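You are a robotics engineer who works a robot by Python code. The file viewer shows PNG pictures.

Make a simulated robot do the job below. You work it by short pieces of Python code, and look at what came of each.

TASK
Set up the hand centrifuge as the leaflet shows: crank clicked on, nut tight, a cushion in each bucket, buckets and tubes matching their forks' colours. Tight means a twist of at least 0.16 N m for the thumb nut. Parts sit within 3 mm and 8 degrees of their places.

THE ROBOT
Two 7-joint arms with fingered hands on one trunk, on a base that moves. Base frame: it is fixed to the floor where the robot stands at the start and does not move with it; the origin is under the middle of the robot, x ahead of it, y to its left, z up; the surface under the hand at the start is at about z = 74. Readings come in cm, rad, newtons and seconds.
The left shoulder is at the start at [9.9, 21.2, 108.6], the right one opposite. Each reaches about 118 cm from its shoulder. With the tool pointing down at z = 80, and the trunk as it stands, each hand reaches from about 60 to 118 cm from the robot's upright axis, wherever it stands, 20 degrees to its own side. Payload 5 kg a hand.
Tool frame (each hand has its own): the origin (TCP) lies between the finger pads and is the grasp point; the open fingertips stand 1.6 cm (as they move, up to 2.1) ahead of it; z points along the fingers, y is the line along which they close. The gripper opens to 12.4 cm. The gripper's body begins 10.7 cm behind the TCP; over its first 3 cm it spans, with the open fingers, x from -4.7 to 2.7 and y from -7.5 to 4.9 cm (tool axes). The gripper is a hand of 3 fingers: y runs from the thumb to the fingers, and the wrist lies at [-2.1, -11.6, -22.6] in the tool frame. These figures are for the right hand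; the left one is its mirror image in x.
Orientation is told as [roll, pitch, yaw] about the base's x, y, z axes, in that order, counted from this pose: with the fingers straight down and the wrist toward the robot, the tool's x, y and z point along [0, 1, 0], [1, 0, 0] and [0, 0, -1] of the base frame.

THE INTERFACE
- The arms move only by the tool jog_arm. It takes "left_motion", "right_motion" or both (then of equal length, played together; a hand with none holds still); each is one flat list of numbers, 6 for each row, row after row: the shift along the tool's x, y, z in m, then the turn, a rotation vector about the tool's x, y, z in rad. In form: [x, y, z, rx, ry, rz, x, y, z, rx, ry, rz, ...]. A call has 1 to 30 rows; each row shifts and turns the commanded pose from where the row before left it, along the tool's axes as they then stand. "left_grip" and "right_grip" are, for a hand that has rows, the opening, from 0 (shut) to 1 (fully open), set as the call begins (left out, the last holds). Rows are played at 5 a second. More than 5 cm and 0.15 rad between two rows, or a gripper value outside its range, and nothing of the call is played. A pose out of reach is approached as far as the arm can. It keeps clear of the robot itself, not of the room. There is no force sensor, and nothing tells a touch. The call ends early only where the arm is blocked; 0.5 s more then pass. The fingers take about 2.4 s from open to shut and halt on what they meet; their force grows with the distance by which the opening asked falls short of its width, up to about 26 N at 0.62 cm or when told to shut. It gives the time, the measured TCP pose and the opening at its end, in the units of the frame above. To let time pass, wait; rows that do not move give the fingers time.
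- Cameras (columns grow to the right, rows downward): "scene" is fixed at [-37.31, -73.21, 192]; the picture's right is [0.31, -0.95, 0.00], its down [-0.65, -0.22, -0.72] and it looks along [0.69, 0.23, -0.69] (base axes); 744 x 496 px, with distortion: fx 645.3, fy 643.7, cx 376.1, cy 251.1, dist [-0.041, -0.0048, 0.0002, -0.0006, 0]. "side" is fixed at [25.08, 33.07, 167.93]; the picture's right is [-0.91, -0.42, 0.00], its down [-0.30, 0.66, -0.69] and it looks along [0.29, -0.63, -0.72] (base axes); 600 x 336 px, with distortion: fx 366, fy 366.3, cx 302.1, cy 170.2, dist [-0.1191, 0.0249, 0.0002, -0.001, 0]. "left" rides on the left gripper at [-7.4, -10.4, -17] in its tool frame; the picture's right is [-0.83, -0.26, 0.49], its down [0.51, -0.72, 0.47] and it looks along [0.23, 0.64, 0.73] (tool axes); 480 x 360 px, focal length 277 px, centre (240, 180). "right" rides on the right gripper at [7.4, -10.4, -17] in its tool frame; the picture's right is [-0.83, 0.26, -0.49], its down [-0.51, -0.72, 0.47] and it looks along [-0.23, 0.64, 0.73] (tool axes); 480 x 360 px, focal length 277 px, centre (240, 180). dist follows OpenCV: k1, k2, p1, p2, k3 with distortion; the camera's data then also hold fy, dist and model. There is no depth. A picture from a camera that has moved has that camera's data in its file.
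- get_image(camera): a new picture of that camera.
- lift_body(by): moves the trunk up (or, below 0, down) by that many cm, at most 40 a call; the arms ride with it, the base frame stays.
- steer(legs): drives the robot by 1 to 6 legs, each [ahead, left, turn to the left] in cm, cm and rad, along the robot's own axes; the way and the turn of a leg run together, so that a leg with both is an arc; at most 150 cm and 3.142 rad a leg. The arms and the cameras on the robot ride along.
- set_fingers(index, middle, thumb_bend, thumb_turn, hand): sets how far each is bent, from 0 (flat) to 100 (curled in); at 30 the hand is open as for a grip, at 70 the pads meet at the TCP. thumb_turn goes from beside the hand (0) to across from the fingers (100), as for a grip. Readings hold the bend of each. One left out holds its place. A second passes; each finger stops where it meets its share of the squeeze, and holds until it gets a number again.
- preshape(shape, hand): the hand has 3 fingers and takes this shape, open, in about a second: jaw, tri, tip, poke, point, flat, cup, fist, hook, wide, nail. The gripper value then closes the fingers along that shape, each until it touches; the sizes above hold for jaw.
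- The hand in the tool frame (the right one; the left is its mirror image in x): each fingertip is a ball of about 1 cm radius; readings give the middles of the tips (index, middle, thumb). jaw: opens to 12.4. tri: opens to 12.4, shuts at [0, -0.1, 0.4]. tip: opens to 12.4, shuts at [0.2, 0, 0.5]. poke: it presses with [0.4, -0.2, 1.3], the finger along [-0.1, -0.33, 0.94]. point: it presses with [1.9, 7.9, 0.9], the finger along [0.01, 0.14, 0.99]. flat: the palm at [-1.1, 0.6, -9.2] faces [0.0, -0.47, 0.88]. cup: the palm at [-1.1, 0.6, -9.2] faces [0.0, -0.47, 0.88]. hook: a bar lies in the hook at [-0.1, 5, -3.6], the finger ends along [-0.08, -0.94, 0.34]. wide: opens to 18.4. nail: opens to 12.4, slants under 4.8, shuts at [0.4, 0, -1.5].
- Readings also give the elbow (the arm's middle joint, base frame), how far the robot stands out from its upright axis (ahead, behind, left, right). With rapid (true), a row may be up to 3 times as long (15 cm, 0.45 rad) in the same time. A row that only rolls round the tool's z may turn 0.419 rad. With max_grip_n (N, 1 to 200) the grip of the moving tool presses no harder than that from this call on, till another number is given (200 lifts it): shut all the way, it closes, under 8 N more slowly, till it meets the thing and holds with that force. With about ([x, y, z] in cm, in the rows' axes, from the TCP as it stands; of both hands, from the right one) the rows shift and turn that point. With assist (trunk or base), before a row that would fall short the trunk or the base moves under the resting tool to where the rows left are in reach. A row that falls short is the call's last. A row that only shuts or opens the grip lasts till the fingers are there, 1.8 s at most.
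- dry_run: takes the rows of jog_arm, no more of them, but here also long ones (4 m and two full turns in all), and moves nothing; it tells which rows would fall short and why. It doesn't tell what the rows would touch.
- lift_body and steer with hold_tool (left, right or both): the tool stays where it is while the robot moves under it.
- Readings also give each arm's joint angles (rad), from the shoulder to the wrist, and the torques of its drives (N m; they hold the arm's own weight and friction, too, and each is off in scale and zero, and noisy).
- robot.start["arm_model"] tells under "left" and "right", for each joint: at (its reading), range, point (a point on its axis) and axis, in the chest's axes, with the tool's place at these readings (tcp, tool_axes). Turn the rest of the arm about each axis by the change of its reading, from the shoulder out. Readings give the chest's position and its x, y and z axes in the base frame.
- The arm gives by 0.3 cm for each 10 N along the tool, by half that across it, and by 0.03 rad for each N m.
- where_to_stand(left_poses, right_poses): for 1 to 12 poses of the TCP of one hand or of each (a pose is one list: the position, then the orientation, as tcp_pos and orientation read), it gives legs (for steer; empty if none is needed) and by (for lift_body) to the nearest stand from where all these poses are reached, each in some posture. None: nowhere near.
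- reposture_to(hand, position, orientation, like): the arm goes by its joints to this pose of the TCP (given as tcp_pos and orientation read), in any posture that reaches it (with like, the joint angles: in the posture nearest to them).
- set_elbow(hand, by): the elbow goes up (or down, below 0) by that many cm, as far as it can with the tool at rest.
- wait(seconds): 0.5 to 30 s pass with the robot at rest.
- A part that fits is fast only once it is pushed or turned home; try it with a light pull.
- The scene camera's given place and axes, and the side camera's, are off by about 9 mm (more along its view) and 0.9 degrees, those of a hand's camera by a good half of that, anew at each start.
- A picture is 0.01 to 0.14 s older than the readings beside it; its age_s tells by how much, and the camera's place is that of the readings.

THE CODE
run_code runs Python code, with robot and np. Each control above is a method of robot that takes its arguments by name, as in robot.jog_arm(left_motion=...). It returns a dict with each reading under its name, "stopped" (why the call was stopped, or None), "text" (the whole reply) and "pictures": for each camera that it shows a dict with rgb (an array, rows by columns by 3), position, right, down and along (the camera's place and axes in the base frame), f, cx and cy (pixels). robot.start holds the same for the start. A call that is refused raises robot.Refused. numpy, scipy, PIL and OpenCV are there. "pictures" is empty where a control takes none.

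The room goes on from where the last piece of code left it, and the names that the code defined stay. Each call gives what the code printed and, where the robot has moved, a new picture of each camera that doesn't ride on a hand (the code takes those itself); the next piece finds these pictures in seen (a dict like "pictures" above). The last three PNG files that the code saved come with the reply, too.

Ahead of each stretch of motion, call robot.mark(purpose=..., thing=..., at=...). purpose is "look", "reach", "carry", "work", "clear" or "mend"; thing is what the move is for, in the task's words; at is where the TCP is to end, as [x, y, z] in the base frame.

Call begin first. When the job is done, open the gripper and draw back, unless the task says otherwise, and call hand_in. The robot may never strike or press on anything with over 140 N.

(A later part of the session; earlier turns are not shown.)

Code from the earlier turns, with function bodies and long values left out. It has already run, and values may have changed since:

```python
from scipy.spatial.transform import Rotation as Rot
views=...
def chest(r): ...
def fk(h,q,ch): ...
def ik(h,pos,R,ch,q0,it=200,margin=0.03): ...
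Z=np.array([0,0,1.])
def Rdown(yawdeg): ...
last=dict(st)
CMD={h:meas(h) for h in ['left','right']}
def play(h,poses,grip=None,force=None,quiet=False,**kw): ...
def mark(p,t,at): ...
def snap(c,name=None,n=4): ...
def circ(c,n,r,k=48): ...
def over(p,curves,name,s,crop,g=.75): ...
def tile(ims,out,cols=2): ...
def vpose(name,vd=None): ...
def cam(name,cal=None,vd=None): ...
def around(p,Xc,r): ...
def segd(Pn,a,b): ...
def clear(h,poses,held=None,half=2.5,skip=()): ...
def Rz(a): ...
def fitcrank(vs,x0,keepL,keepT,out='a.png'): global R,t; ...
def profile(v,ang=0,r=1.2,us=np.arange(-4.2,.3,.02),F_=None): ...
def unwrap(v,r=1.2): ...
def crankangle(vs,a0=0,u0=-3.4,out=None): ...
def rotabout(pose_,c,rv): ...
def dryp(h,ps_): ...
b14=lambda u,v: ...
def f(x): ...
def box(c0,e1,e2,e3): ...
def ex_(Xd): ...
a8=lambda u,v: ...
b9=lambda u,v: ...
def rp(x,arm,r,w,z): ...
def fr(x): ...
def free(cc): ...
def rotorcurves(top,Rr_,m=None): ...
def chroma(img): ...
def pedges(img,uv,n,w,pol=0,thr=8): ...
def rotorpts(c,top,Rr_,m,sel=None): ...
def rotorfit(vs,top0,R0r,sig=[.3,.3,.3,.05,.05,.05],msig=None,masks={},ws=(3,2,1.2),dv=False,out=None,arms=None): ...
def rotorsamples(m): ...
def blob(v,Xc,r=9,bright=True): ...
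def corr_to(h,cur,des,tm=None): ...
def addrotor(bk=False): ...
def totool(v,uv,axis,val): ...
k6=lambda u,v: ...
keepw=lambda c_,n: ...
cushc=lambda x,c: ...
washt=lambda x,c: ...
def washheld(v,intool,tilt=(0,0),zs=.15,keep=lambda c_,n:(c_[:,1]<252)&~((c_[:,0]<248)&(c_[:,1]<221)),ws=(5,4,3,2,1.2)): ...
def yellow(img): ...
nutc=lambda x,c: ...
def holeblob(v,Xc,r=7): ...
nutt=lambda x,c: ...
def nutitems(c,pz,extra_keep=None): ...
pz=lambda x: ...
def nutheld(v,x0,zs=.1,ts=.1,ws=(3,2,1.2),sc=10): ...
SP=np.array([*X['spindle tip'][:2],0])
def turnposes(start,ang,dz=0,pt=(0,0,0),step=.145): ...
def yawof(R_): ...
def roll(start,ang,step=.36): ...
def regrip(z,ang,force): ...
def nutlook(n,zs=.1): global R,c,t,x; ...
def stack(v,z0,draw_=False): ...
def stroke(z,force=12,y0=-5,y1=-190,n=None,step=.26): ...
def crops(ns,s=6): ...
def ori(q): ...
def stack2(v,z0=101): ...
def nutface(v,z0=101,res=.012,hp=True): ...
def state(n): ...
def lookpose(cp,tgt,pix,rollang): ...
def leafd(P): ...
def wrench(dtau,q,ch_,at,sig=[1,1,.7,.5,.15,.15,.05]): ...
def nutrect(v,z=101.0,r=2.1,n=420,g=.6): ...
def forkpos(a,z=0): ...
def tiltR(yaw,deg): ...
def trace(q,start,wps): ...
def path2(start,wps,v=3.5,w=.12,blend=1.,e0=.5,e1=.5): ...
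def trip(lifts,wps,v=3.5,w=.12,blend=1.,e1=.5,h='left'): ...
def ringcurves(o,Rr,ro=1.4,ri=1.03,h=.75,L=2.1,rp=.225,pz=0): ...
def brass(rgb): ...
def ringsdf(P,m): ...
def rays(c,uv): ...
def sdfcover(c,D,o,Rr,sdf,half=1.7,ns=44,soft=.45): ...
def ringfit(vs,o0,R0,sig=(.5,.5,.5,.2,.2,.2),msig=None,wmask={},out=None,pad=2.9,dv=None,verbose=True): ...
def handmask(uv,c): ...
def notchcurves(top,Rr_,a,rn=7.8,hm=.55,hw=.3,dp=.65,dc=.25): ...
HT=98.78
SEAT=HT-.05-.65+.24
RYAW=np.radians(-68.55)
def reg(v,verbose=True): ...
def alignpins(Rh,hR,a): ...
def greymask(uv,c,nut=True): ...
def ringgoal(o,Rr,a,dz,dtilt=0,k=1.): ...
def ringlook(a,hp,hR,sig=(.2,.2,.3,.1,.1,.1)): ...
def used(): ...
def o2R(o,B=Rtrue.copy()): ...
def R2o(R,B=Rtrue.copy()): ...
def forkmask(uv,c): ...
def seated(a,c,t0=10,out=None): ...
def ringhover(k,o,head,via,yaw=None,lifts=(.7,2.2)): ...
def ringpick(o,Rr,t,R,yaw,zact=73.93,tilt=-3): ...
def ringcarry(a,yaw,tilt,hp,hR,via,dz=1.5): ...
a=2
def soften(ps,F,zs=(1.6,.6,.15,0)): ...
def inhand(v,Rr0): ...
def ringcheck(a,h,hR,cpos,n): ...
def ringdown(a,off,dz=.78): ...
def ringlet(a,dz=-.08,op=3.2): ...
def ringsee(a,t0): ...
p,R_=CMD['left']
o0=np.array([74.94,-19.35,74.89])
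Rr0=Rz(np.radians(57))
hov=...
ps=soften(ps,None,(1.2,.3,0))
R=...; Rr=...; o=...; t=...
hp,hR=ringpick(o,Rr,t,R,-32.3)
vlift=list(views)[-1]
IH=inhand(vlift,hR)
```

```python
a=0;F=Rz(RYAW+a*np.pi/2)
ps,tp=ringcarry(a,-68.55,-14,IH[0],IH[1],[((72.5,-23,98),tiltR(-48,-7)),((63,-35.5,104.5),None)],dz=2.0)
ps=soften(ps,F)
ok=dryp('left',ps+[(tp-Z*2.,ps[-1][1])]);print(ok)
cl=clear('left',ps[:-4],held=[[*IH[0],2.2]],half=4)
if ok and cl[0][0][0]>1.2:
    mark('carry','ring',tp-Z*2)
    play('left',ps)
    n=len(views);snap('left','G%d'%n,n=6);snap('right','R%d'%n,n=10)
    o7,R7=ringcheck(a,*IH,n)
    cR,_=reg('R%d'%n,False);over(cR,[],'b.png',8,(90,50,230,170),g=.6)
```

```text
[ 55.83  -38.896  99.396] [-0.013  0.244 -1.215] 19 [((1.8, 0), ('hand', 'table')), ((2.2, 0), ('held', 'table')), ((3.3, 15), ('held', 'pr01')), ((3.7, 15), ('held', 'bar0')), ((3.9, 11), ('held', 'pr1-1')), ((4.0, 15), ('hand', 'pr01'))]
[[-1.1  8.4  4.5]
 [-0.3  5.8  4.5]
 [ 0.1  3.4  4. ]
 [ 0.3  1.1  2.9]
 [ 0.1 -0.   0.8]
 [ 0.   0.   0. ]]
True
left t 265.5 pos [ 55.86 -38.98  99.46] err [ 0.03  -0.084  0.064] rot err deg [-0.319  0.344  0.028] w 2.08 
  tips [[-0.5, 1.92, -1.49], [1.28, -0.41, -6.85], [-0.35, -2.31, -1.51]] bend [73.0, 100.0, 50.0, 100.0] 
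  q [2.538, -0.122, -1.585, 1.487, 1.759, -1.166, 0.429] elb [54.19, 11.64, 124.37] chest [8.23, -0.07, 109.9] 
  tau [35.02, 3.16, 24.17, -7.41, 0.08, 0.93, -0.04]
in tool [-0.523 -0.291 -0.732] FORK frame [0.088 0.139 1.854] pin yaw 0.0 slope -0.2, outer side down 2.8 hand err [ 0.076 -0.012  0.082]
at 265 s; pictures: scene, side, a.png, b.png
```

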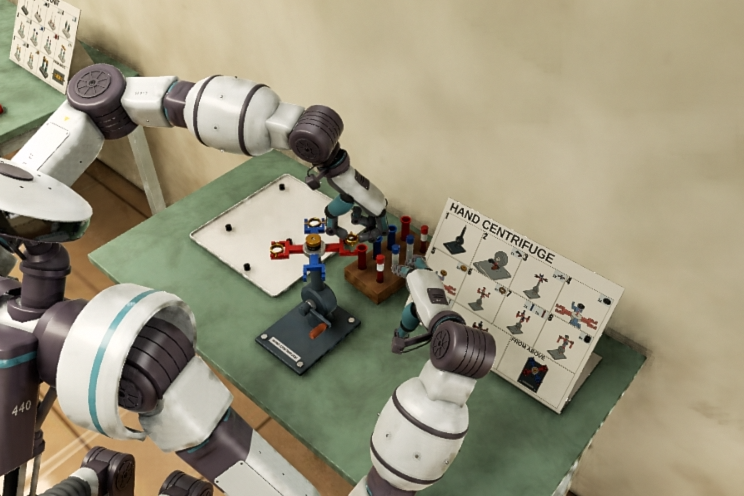

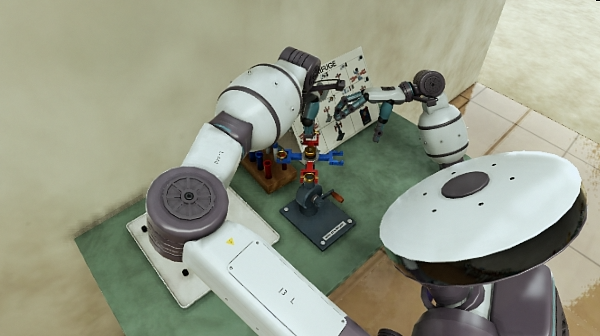

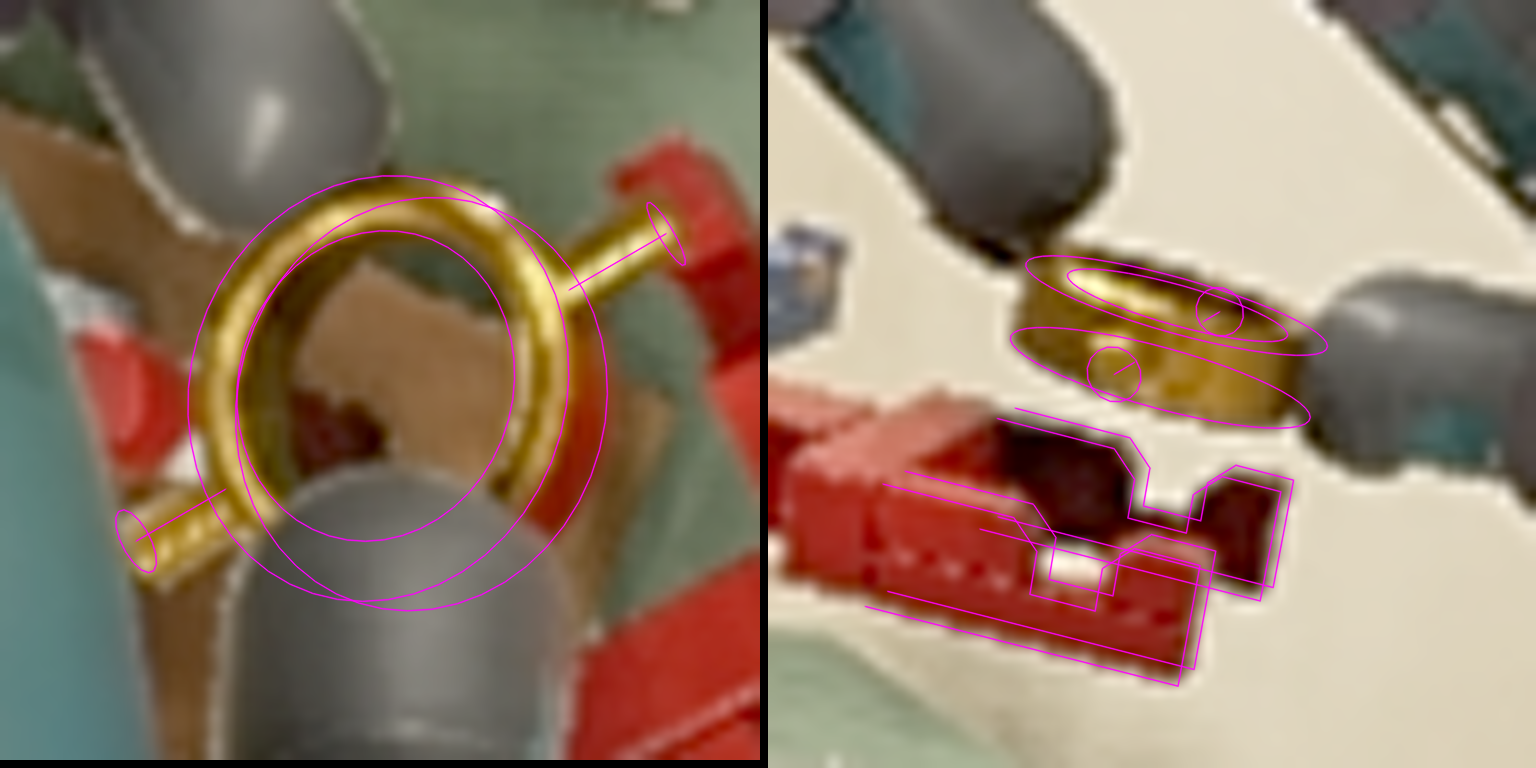

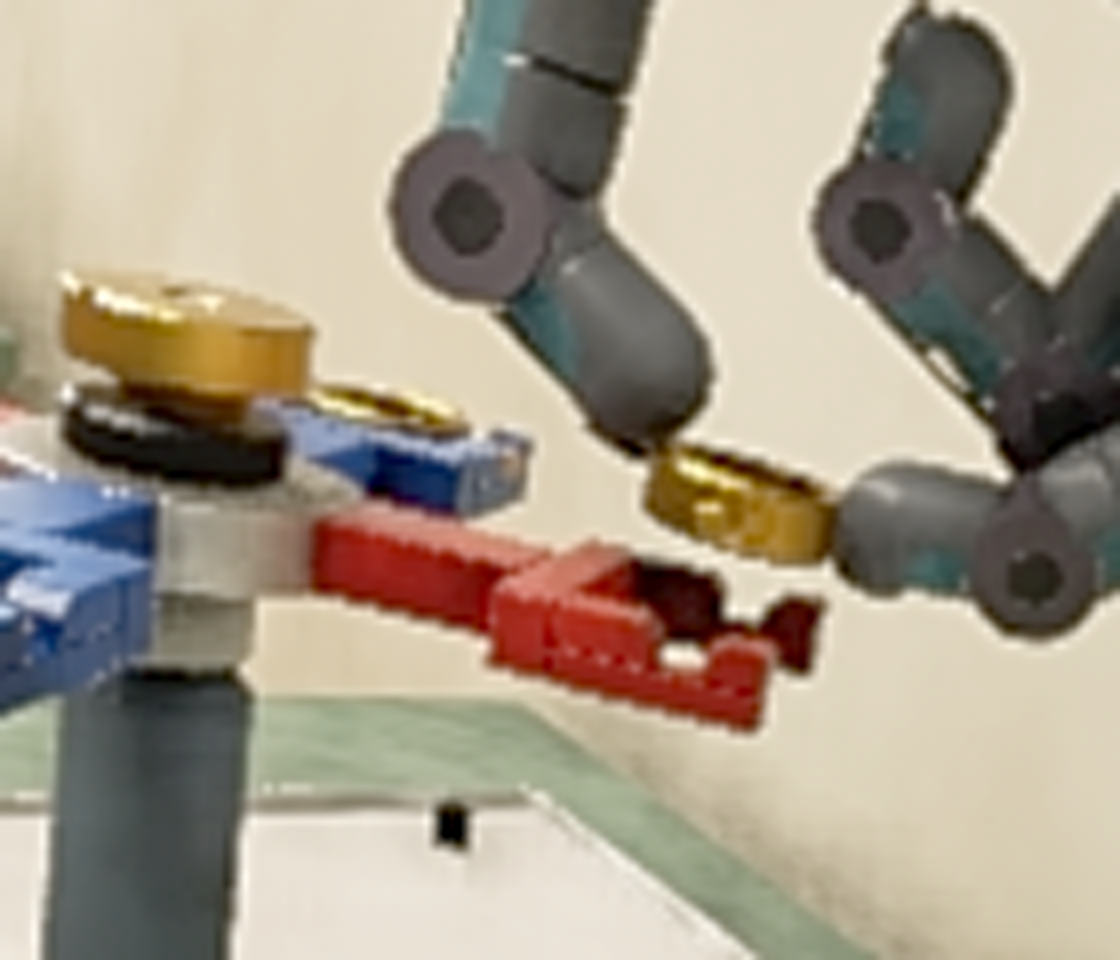

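```python
def ringdown(a,off,dz=.78):
    F=Rz(RYAW+a*np.pi/2);p,R_=CMD['left'];d=F@(np.array([0,0,dz])-off)
    ks=[(.7,.25),(1,.65),(1,1)] if d[2]>-1 else [(.6,.18),(1,.5),(1,.82),(1,1)]
    play('left',[(p+d*[k,k,z],R_) for k,z in ks])
    n=len(views);snap('left','G%d'%n,n=6);snap('right','R%d'%n,n=10);return n
n=ringdown(a,np.array([.05,.12,1.87]),.3)
o7,R7=ringcheck(a,*IH,n)
```

```text
left t 266.6 pos [ 55.83 -38.92  98.06] err [ 0.13  -0.027  0.234] rot err deg [-0.319  0.344  0.028] w 2.08 
  tips [[-0.5, 1.92, -1.49], [1.28, -0.41, -6.85], [-0.35, -2.31, -1.51]] bend [73.0, 100.0, 50.0, 100.0] 
  q [2.52, -0.122, -1.597, 1.501, 1.738, -1.15, 0.442] elb [54.64, 11.73, 123.42] chest [8.22, -0.06, 109.91] 
  tau [34.22, 2.16, 25.42, -6.51, 0.23, 0.81, 0.13]
in tool [-0.509 -0.271 -0.7  ] FORK frame [ 0.054 -0.025  0.315] pin yaw 0.0 slope -0.4, outer side down 2.5 hand err [ 0.088 -0.015  0.197]
at 267 s; pictures: scene, side, a.png
```

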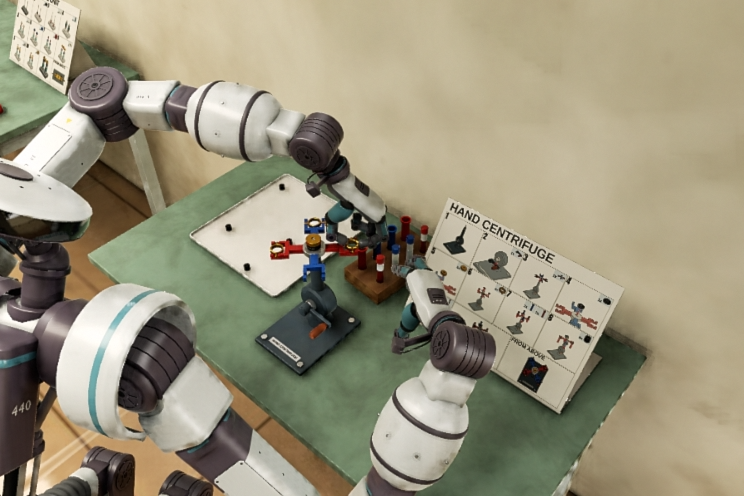

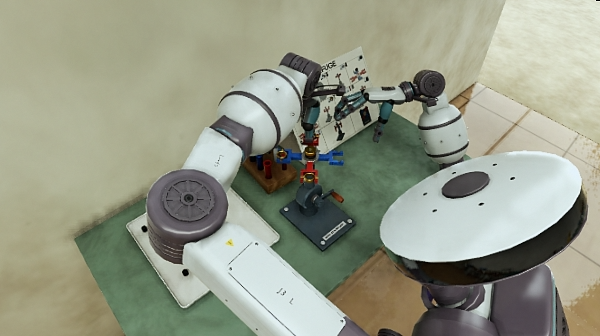

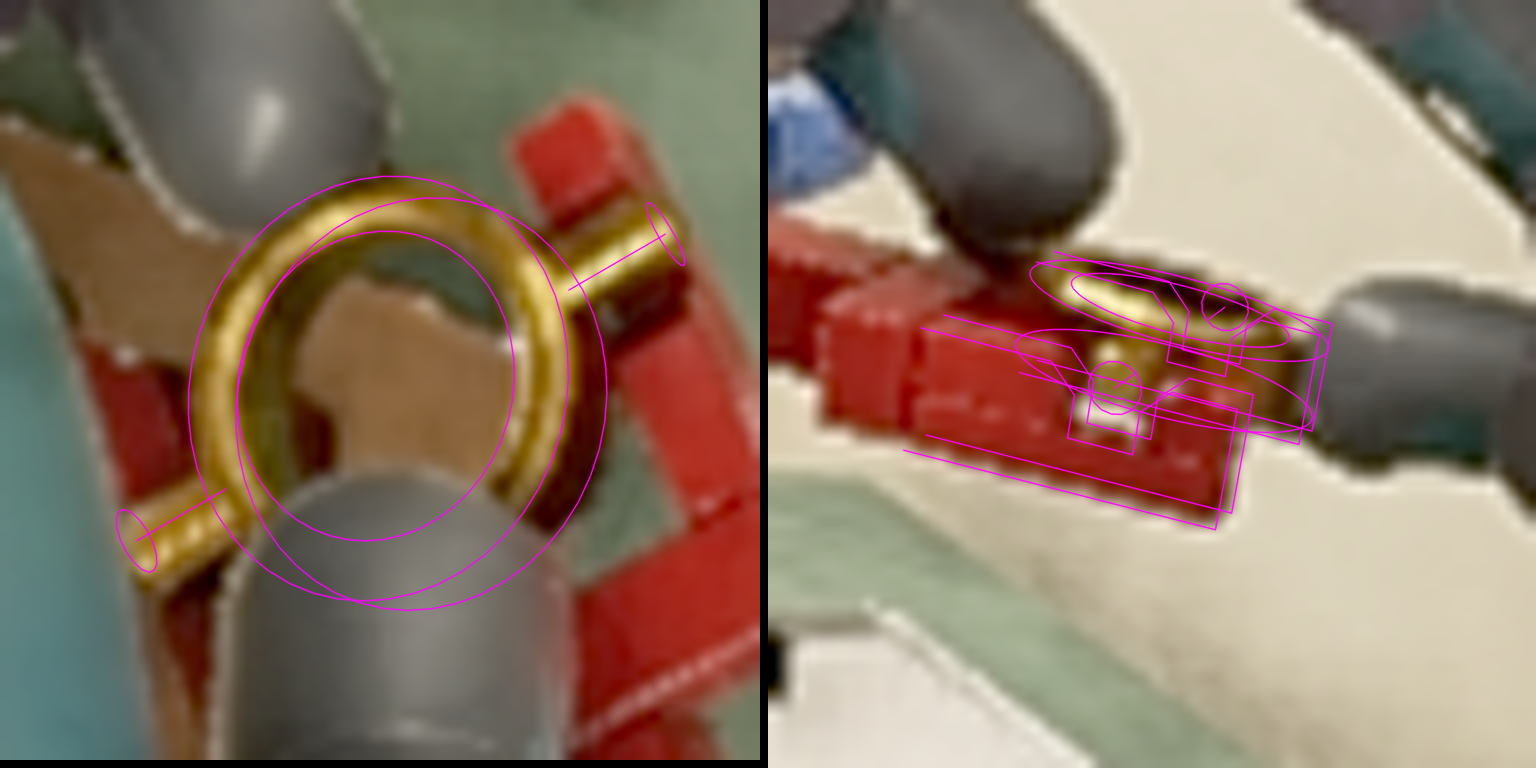

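```python
p,R_=CMD['left'];mark('clear','ring',p+Z*2)
play('left',[(p-Z*.05,R_)]*3,grip=3.3/12.4,force=200);t,R=ringsee(a,0)
```

```text
left t 268.2 pos [ 55.83 -38.91  98.08] err [ 0.13  -0.017  0.304] rot err deg [-0.319  0.344  0.028] w 3.3 
  tips [[-0.4, 2.71, -1.4], [1.33, -0.55, -5.73], [-0.3, -2.79, -1.59]] bend [70.0, 93.0, 50.0, 100.0] 
  q [2.52, -0.122, -1.597, 1.501, 1.738, -1.15, 0.442] elb [54.64, 11.73, 123.42] chest [8.22, -0.06, 109.91] 
  tau [34.15, 0.98, 25.33, -6.5, 0.3, 0.77, 0.09]
G132 rotor [ 52.47  -31.674  98.865] tilt deg [0.025 0.089] yaw -68.59660928560133 sd [0.006 0.005 0.018] [0.144 0.106 0.045] n [np.int64(141)] rest [-0.006] res 0.30627265586666197
fork 0 offset [-0.076 -0.254  0.762] outer side down 30.3
at 268 s; pictures: scene, side, a.png
```

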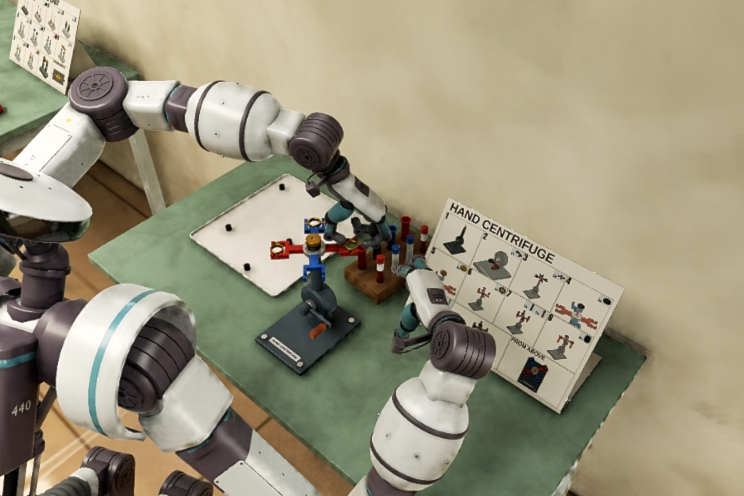

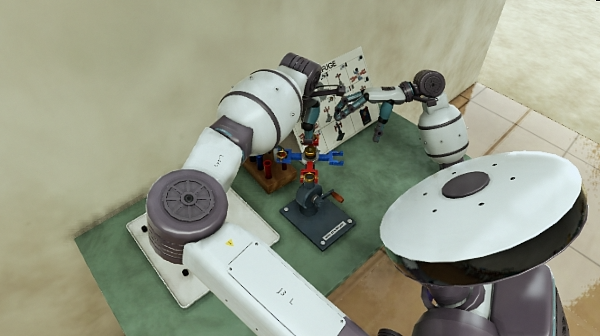

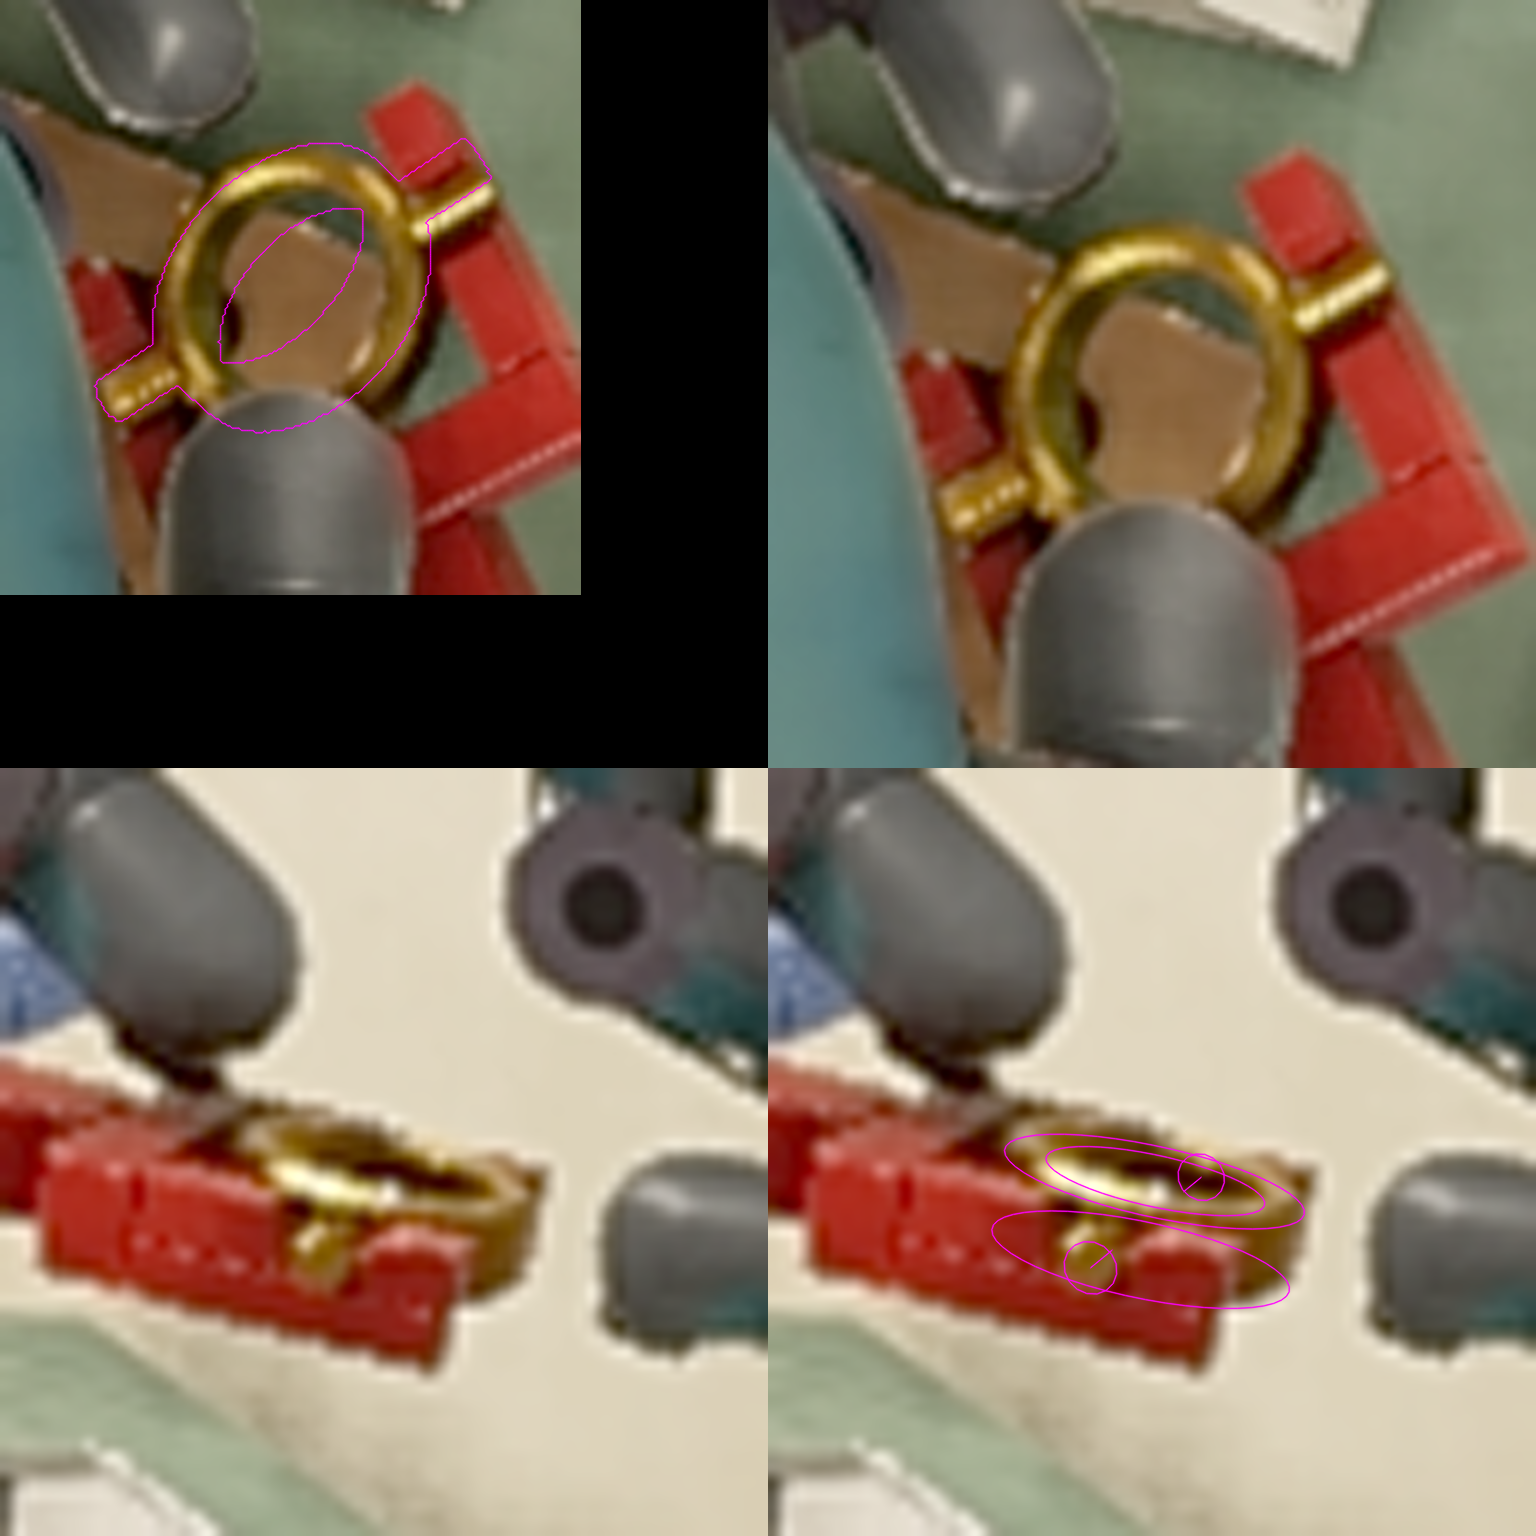

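```python
p,R_=CMD['left']
o0=np.array([85.3,-21.36,74.89]);Rr0=Rz(np.radians(-44.5))
ps,hov=ringhover('ring3',o0,-44.5,[(p+Z*4.5+[4,1,0],tiltR(-58,-10)),(np.array([78,-27,98.]),Rdown(15))],yaw=45.5,lifts=(.8,2.6))
ps=soften(ps,None,(1.2,.3,0))
ok=dryp('left',ps+[(hov-Z*2.9,tiltR(45.5,-3))]);print(ok)
q=np.array(last['left_joint angles']);ch=chest(last)
for i,(pp,RR_) in enumerate(ps):
    q,e=ik('left',pp,RR_,ch,q,it=40);pts=fk('left',q,ch)[2]
    if i%3==0 or i==len(ps)-1: print(i,pp.round(0),q.round(2),'elb',pts[3].round(0),'forearm-rotor',segd(circ(SP+Z*98.5,Z,9.2),pts[3],pts[5]).min().round(1))
```

```text
22 [((1.3, 5), ('hand', 'pr1-1')), ((1.9, 18), ('hand', 'table')), ((2.0, 0), ('hand', 'arm0')), ((2.1, 3), ('hand', 'bar1')), ((2.2, 0), ('hand', 'bar0')), ((2.2, 0), ('hand', 'pr01'))]
True
0 [ 56. -39.  99.] [ 2.53 -0.12 -1.59  1.5   1.74 -1.16  0.44] elb [ 54.  12. 124.] forearm-rotor 24.8
3 [ 60. -38. 102.] [ 2.59 -0.08 -1.61  1.5   1.69 -1.14  0.62] elb [ 54.  14. 126.] forearm-rotor 27.7
6 [ 65. -35. 101.] [ 2.65 -0.04 -1.71  1.52  1.58 -1.15  0.99] elb [ 53.  15. 129.] forearm-rotor 26.4
9 [ 71. -31. 100.] [ 2.69 -0.05 -1.81  1.5   1.5  -1.21  1.33] elb [ 52.  15. 130.] forearm-rotor 24.6
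12 [ 76. -28.  98.] [ 2.69 -0.08 -1.89  1.42  1.48 -1.32  1.63] elb [ 52.  14. 130.] forearm-rotor 23.1
15 [ 80. -25.  93.] [ 2.63 -0.12 -1.99  1.33  1.48 -1.4   1.85] elb [ 53.  12. 127.] forearm-rotor 18.7
18 [ 84. -22.  84.] [ 2.51 -0.18 -2.08  1.18  1.48 -1.46  2.03] elb [ 55.   9. 121.] forearm-rotor 14.9
21 [ 85. -21.  77.] [ 2.4  -0.21 -2.14  1.09  1.46 -1.44  2.1 ] elb [ 55.   8. 116.] forearm-rotor 13.3
22 [ 85. -21.  77.] [ 2.4  -0.21 -2.14  1.09  1.46 -1.44  2.11] elb [ 55.   8. 116.] forearm-rotor 13.2
at 268 s; pictures: scene, side
```

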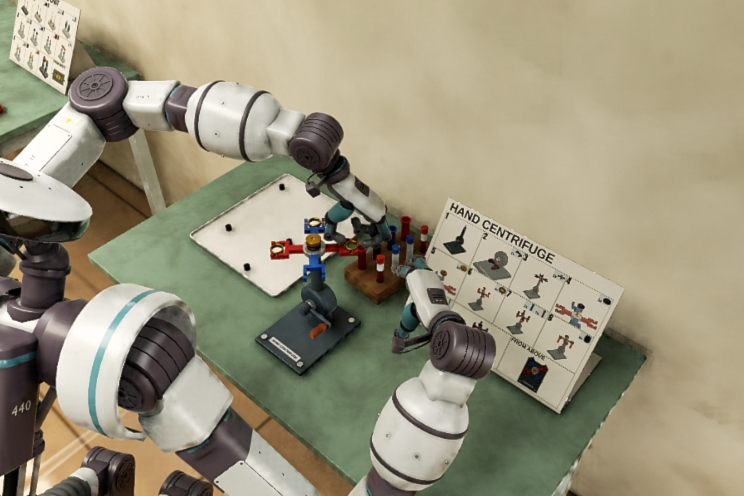

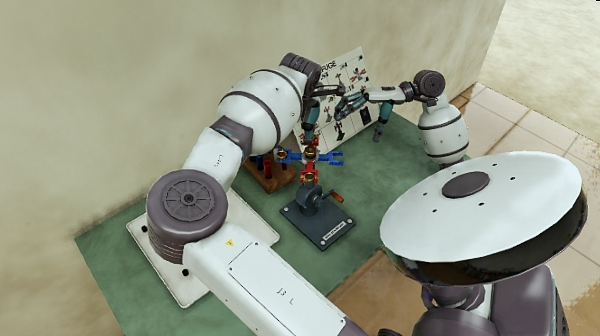

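```python
ps,hov=ringhover('ring3',o0,-44.5,[(p+Z*5.5+[4,0,0],tiltR(-58,-10)),(np.array([76,-29,101.]),Rdown(10))],yaw=45.5,lifts=(.8,2.6))
ps=soften(ps,None,(1.2,.3,0))
if dryp('left',ps):
    mark('reach','ring',hov-Z*2.8)
    play('left',ps,grip=3.9/12.4,force=200)
    v='G%d'%len(views);snap('left',v,n=6);snap('right','R15',n=10)
    o,Rr,m,im=ringfit([v],o0,Rr0,(.3,.3,.001,.001,.001,.1),wmask={0:greymask})
    t,R=vpose(v);print('ring in tool',R.T@(o-t),'pose err',t-hov)
    cR,_=reg('R15')
    tile([over(cam(v),[],None,2,(0,0,480,360))]+im+[over(cR,[],None,4,(0,40,240,180),g=.6)],'a.png')
```

```text
22 [((1.9, 18), ('hand', 'table')), ((2.3, 0), ('hand', 'arm0')), ((2.4, 0), ('hand', 'bar0')), ((2.4, 0), ('hand', 'pr01')), ((3.0, 5), ('hand', 'pr1-1')), ((3.1, 0), ('hand', 'stud'))]
left t 273.2 pos [ 85.26 -21.17  76.77] err [ 0.175 -0.105  0.07 ] rot err deg [-0.122  0.04  -0.179] w 3.83 
  tips [[-0.43, 2.85, -1.38], [1.35, -0.44, -5.72], [-0.24, -3.11, -1.58]] bend [69.0, 93.0, 50.0, 100.0] 
  q [2.121, -0.12, -1.672, 1.084, 0.958, -1.724, 1.993] elb [56.69, 12.0, 104.7] chest [8.33, -0.0, 109.9] 
  tau [43.58, -6.27, 20.53, -0.34, -0.9, -0.34, 0.23]
ring [ 85.232 -21.358  74.89 ] head -44.7 pin slope -0.0 tilt 0.0 sd [0.007 0.007 0.001] [0.065 0.058 0.447] 
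ring in tool [-0.146 -0.162  1.898] pose err [ 0.156 -0.071  0.088]
R15 rotor [ 52.205 -32.045  98.843] tilt deg [0.155 0.008] yaw -68.66313709705477 sd [0.056 0.054 0.02 ] [0.056 0.078 0.141] n [np.int64(209)] rest [-0.056] res 0.190357140166249
at 273 s; pictures: scene, side, a.png
```

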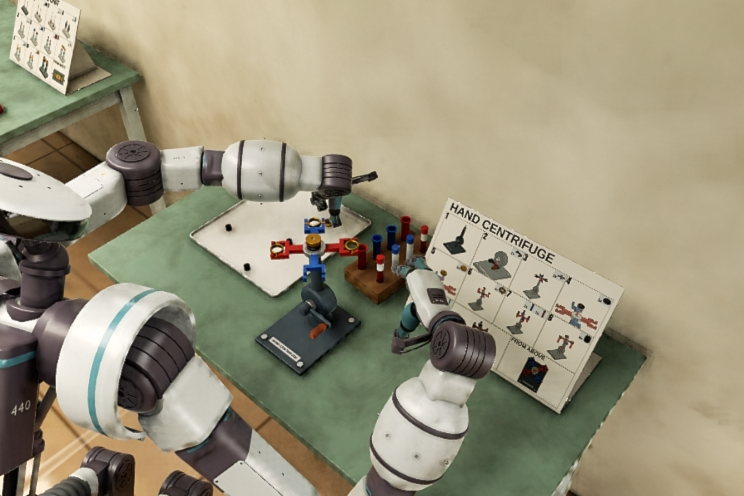

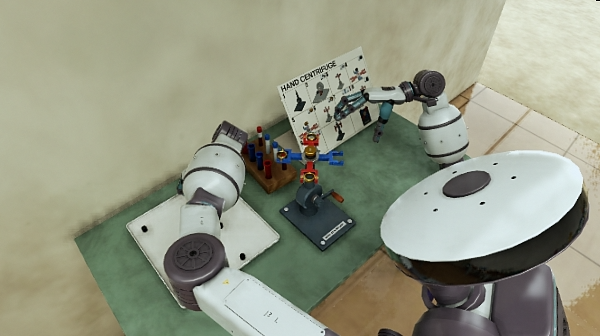

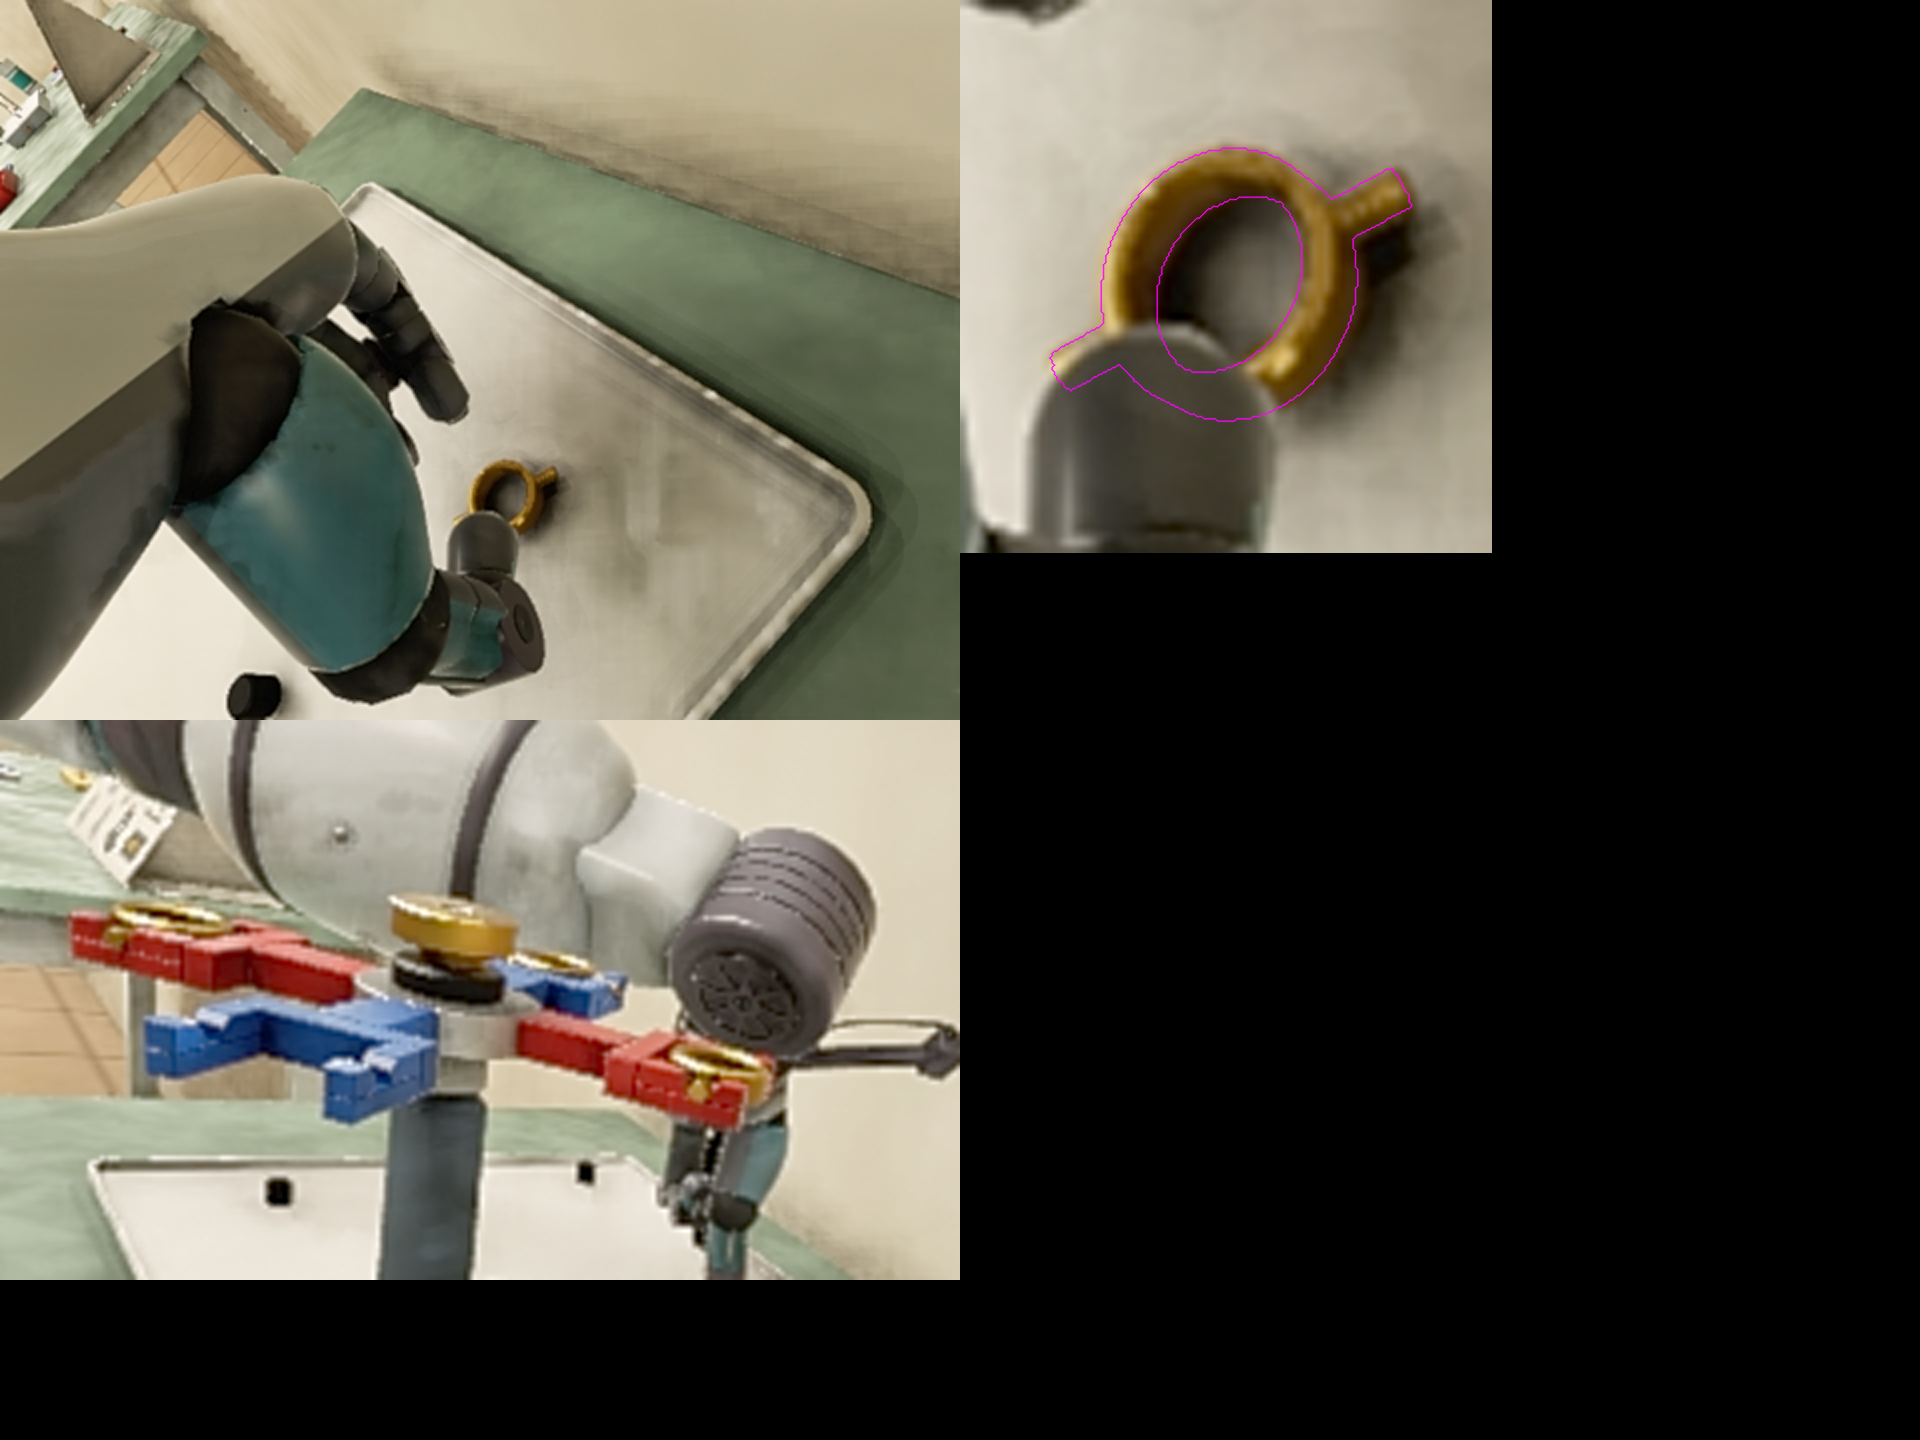

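```python
hp,hR=ringpick(o,Rr,t,R,45.3,zact=73.88)
vlift=list(views)[-1];IH=inhand(vlift,hR);print(IH[0],np.degrees(Rot.from_matrix(IH[1]).as_euler('xyz')))
a=3;F=Rz(RYAW+a*np.pi/2);SEAT=HT-.39
ps,tp=ringcarry(a,21.45,5,IH[0],IH[1],[((80,-22,97),tiltR(35,0)),((68,-24,104.5),tiltR(25,3)),((49,-31,104.7),None)],dz=1.5)
ps=soften(ps,F)
ok=dryp('left',ps+[(tp-Z*1.,ps[-1][1])]);print(ok)
q=np.array(last['left_joint angles']);ch=chest(last)
for i,(pp,RR_) in enumerate(ps):
    q,e=ik('left',pp,RR_,ch,q,it=40);pts=fk('left',q,ch)[2]
    if i%3==0 or i==len(ps)-1: print(i,pp.round(0),q.round(2),round(e,3),'elb',pts[3].round(0),'forearm-rotor',segd(circ(SP+Z*98.5,Z,9.2),pts[3],pts[5]).min().round(1))
```

```text
left t 274.5 pos [ 84.95 -21.04  73.98] err [ 0.093 -0.043  0.128] rot err deg [-0.186 -0.218  0.093] w 3.86 
  tips [[-0.34, 2.87, -1.54], [1.35, -0.44, -5.72], [-0.24, -3.11, -1.58]] bend [69.0, 93.0, 50.0, 100.0] 
  q [2.079, -0.108, -1.658, 1.079, 0.955, -1.693, 1.99] elb [56.55, 12.52, 102.69] chest [8.3, 0.04, 109.91] 
  tau [41.74, -8.12, 20.94, -1.47, -0.39, -0.33, 0.26]
left t 276.7 pos [ 84.91 -21.06  73.98] err [ 0.053 -0.063  0.188] rot err deg [-0.186 -0.218  0.093] w 2.23 
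  tips [[-0.5, 1.94, -1.47], [1.31, -0.43, -6.69], [-0.25, -2.34, -1.69]] bend [72.0, 98.0, 50.0, 100.0] 
  q [2.077, -0.106, -1.658, 1.079, 0.955, -1.691, 1.988] elb [56.69, 12.64, 102.43] chest [8.3, 0.03, 109.91] 
  tau [41.74, -6.4, 18.68, -1.85, -0.41, -0.48, 0.05]
left t 277.9 pos [ 84.85 -21.02  76.61] err [-0.007 -0.023  0.118] rot err deg [-0.106 -0.137  0.087] w 1.96 
  tips [[-0.44, 1.9, -1.41], [1.29, -0.37, -6.46], [-0.28, -2.27, -1.57]] bend [73.0, 97.0, 50.0, 100.0] 
  q [2.101, -0.099, -1.632, 1.098, 0.962, -1.724, 1.979] elb [57.06, 12.82, 103.83] chest [8.32, 0.02, 109.9] 
  tau [42.62, -6.65, 22.19, -2.1, -0.69, -0.46, 0.05]
ring [ 85.105 -21.605  77.252] head -42.3 pin slope 0.6 tilt 11.9 sd [0.01  0.037 0.058] [0.855 0.698 0.42 ] 
in tool [-0.614 -0.284 -0.62 ]
[-0.619 -0.292 -0.633] [-165.024    0.663  177.793]
[ 45.304 -33.857  99.194] [ 0.015 -0.087  0.336] 24 [((0.6, 20), ('hand', 'stud')), ((1.8, 17), ('held', 'stud')), ((1.9, 20), ('held', 'arm3')), ((2.0, 0), ('hand', 'table')), ((2.0, 20), ('held', 'pr3-1')), ((2.1, 20), ('hand', 'arm3'))]
[[-5.4 -1.2  5.3]
 [-2.8 -0.8  4.7]
 [-0.6 -0.3  3.1]
 [ 0.2  0.   1.1]
 [ 0.   0.   0.3]
 [ 0.   0.   0. ]]
True
0 [ 85. -21.  78.] [ 2.12 -0.1  -1.62  1.11  0.97 -1.74  1.97] 0.0 elb [ 57.  13. 105.] forearm-rotor 14.5
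3 [ 83. -21.  86.] [ 2.21 -0.07 -1.57  1.2   1.02 -1.82  1.93] 0.0 elb [ 57.  14. 109.] forearm-rotor 16.6
6 [ 80. -22.  95.] [ 2.31 -0.05 -1.52  1.31  1.06 -1.88  1.87] 0.0 elb [ 57.  15. 114.] forearm-rotor 21.1
9 [ 74. -23. 101.] [ 2.37 -0.03 -1.47  1.47  1.1  -1.95  1.89] 0.0 elb [ 57.  16. 117.] forearm-rotor 24.1
12 [ 66. -25. 104.] [ 2.47 -0.03 -1.46  1.63  1.21 -1.98  1.96] 0.0 elb [ 56.  16. 122.] forearm-rotor 27.1
15 [ 58. -28. 105.] [ 2.56 -0.1  -1.49  1.73  1.33 -1.98  2.1 ] 0.0 elb [ 54.  13. 126.] forearm-rotor 27.7
18 [ 50. -31. 104.] [ 2.64 -0.2  -1.48  1.79  1.45 -1.98  2.24] 0.0 elb [ 52.   8. 129.] forearm-rotor 28.3
21 [ 45. -34. 101.] [ 2.63 -0.3  -1.51  1.79  1.47 -1.97  2.34] 0.0 elb [ 50.   4. 128.] forearm-rotor 26.0
24 [ 45. -34.  99.] [ 2.62 -0.31 -1.53  1.8   1.45 -1.96  2.36] 0.0 elb [ 51.   3. 127.] forearm-rotor 24.6
at 278 s; pictures: scene, side, a.png
```

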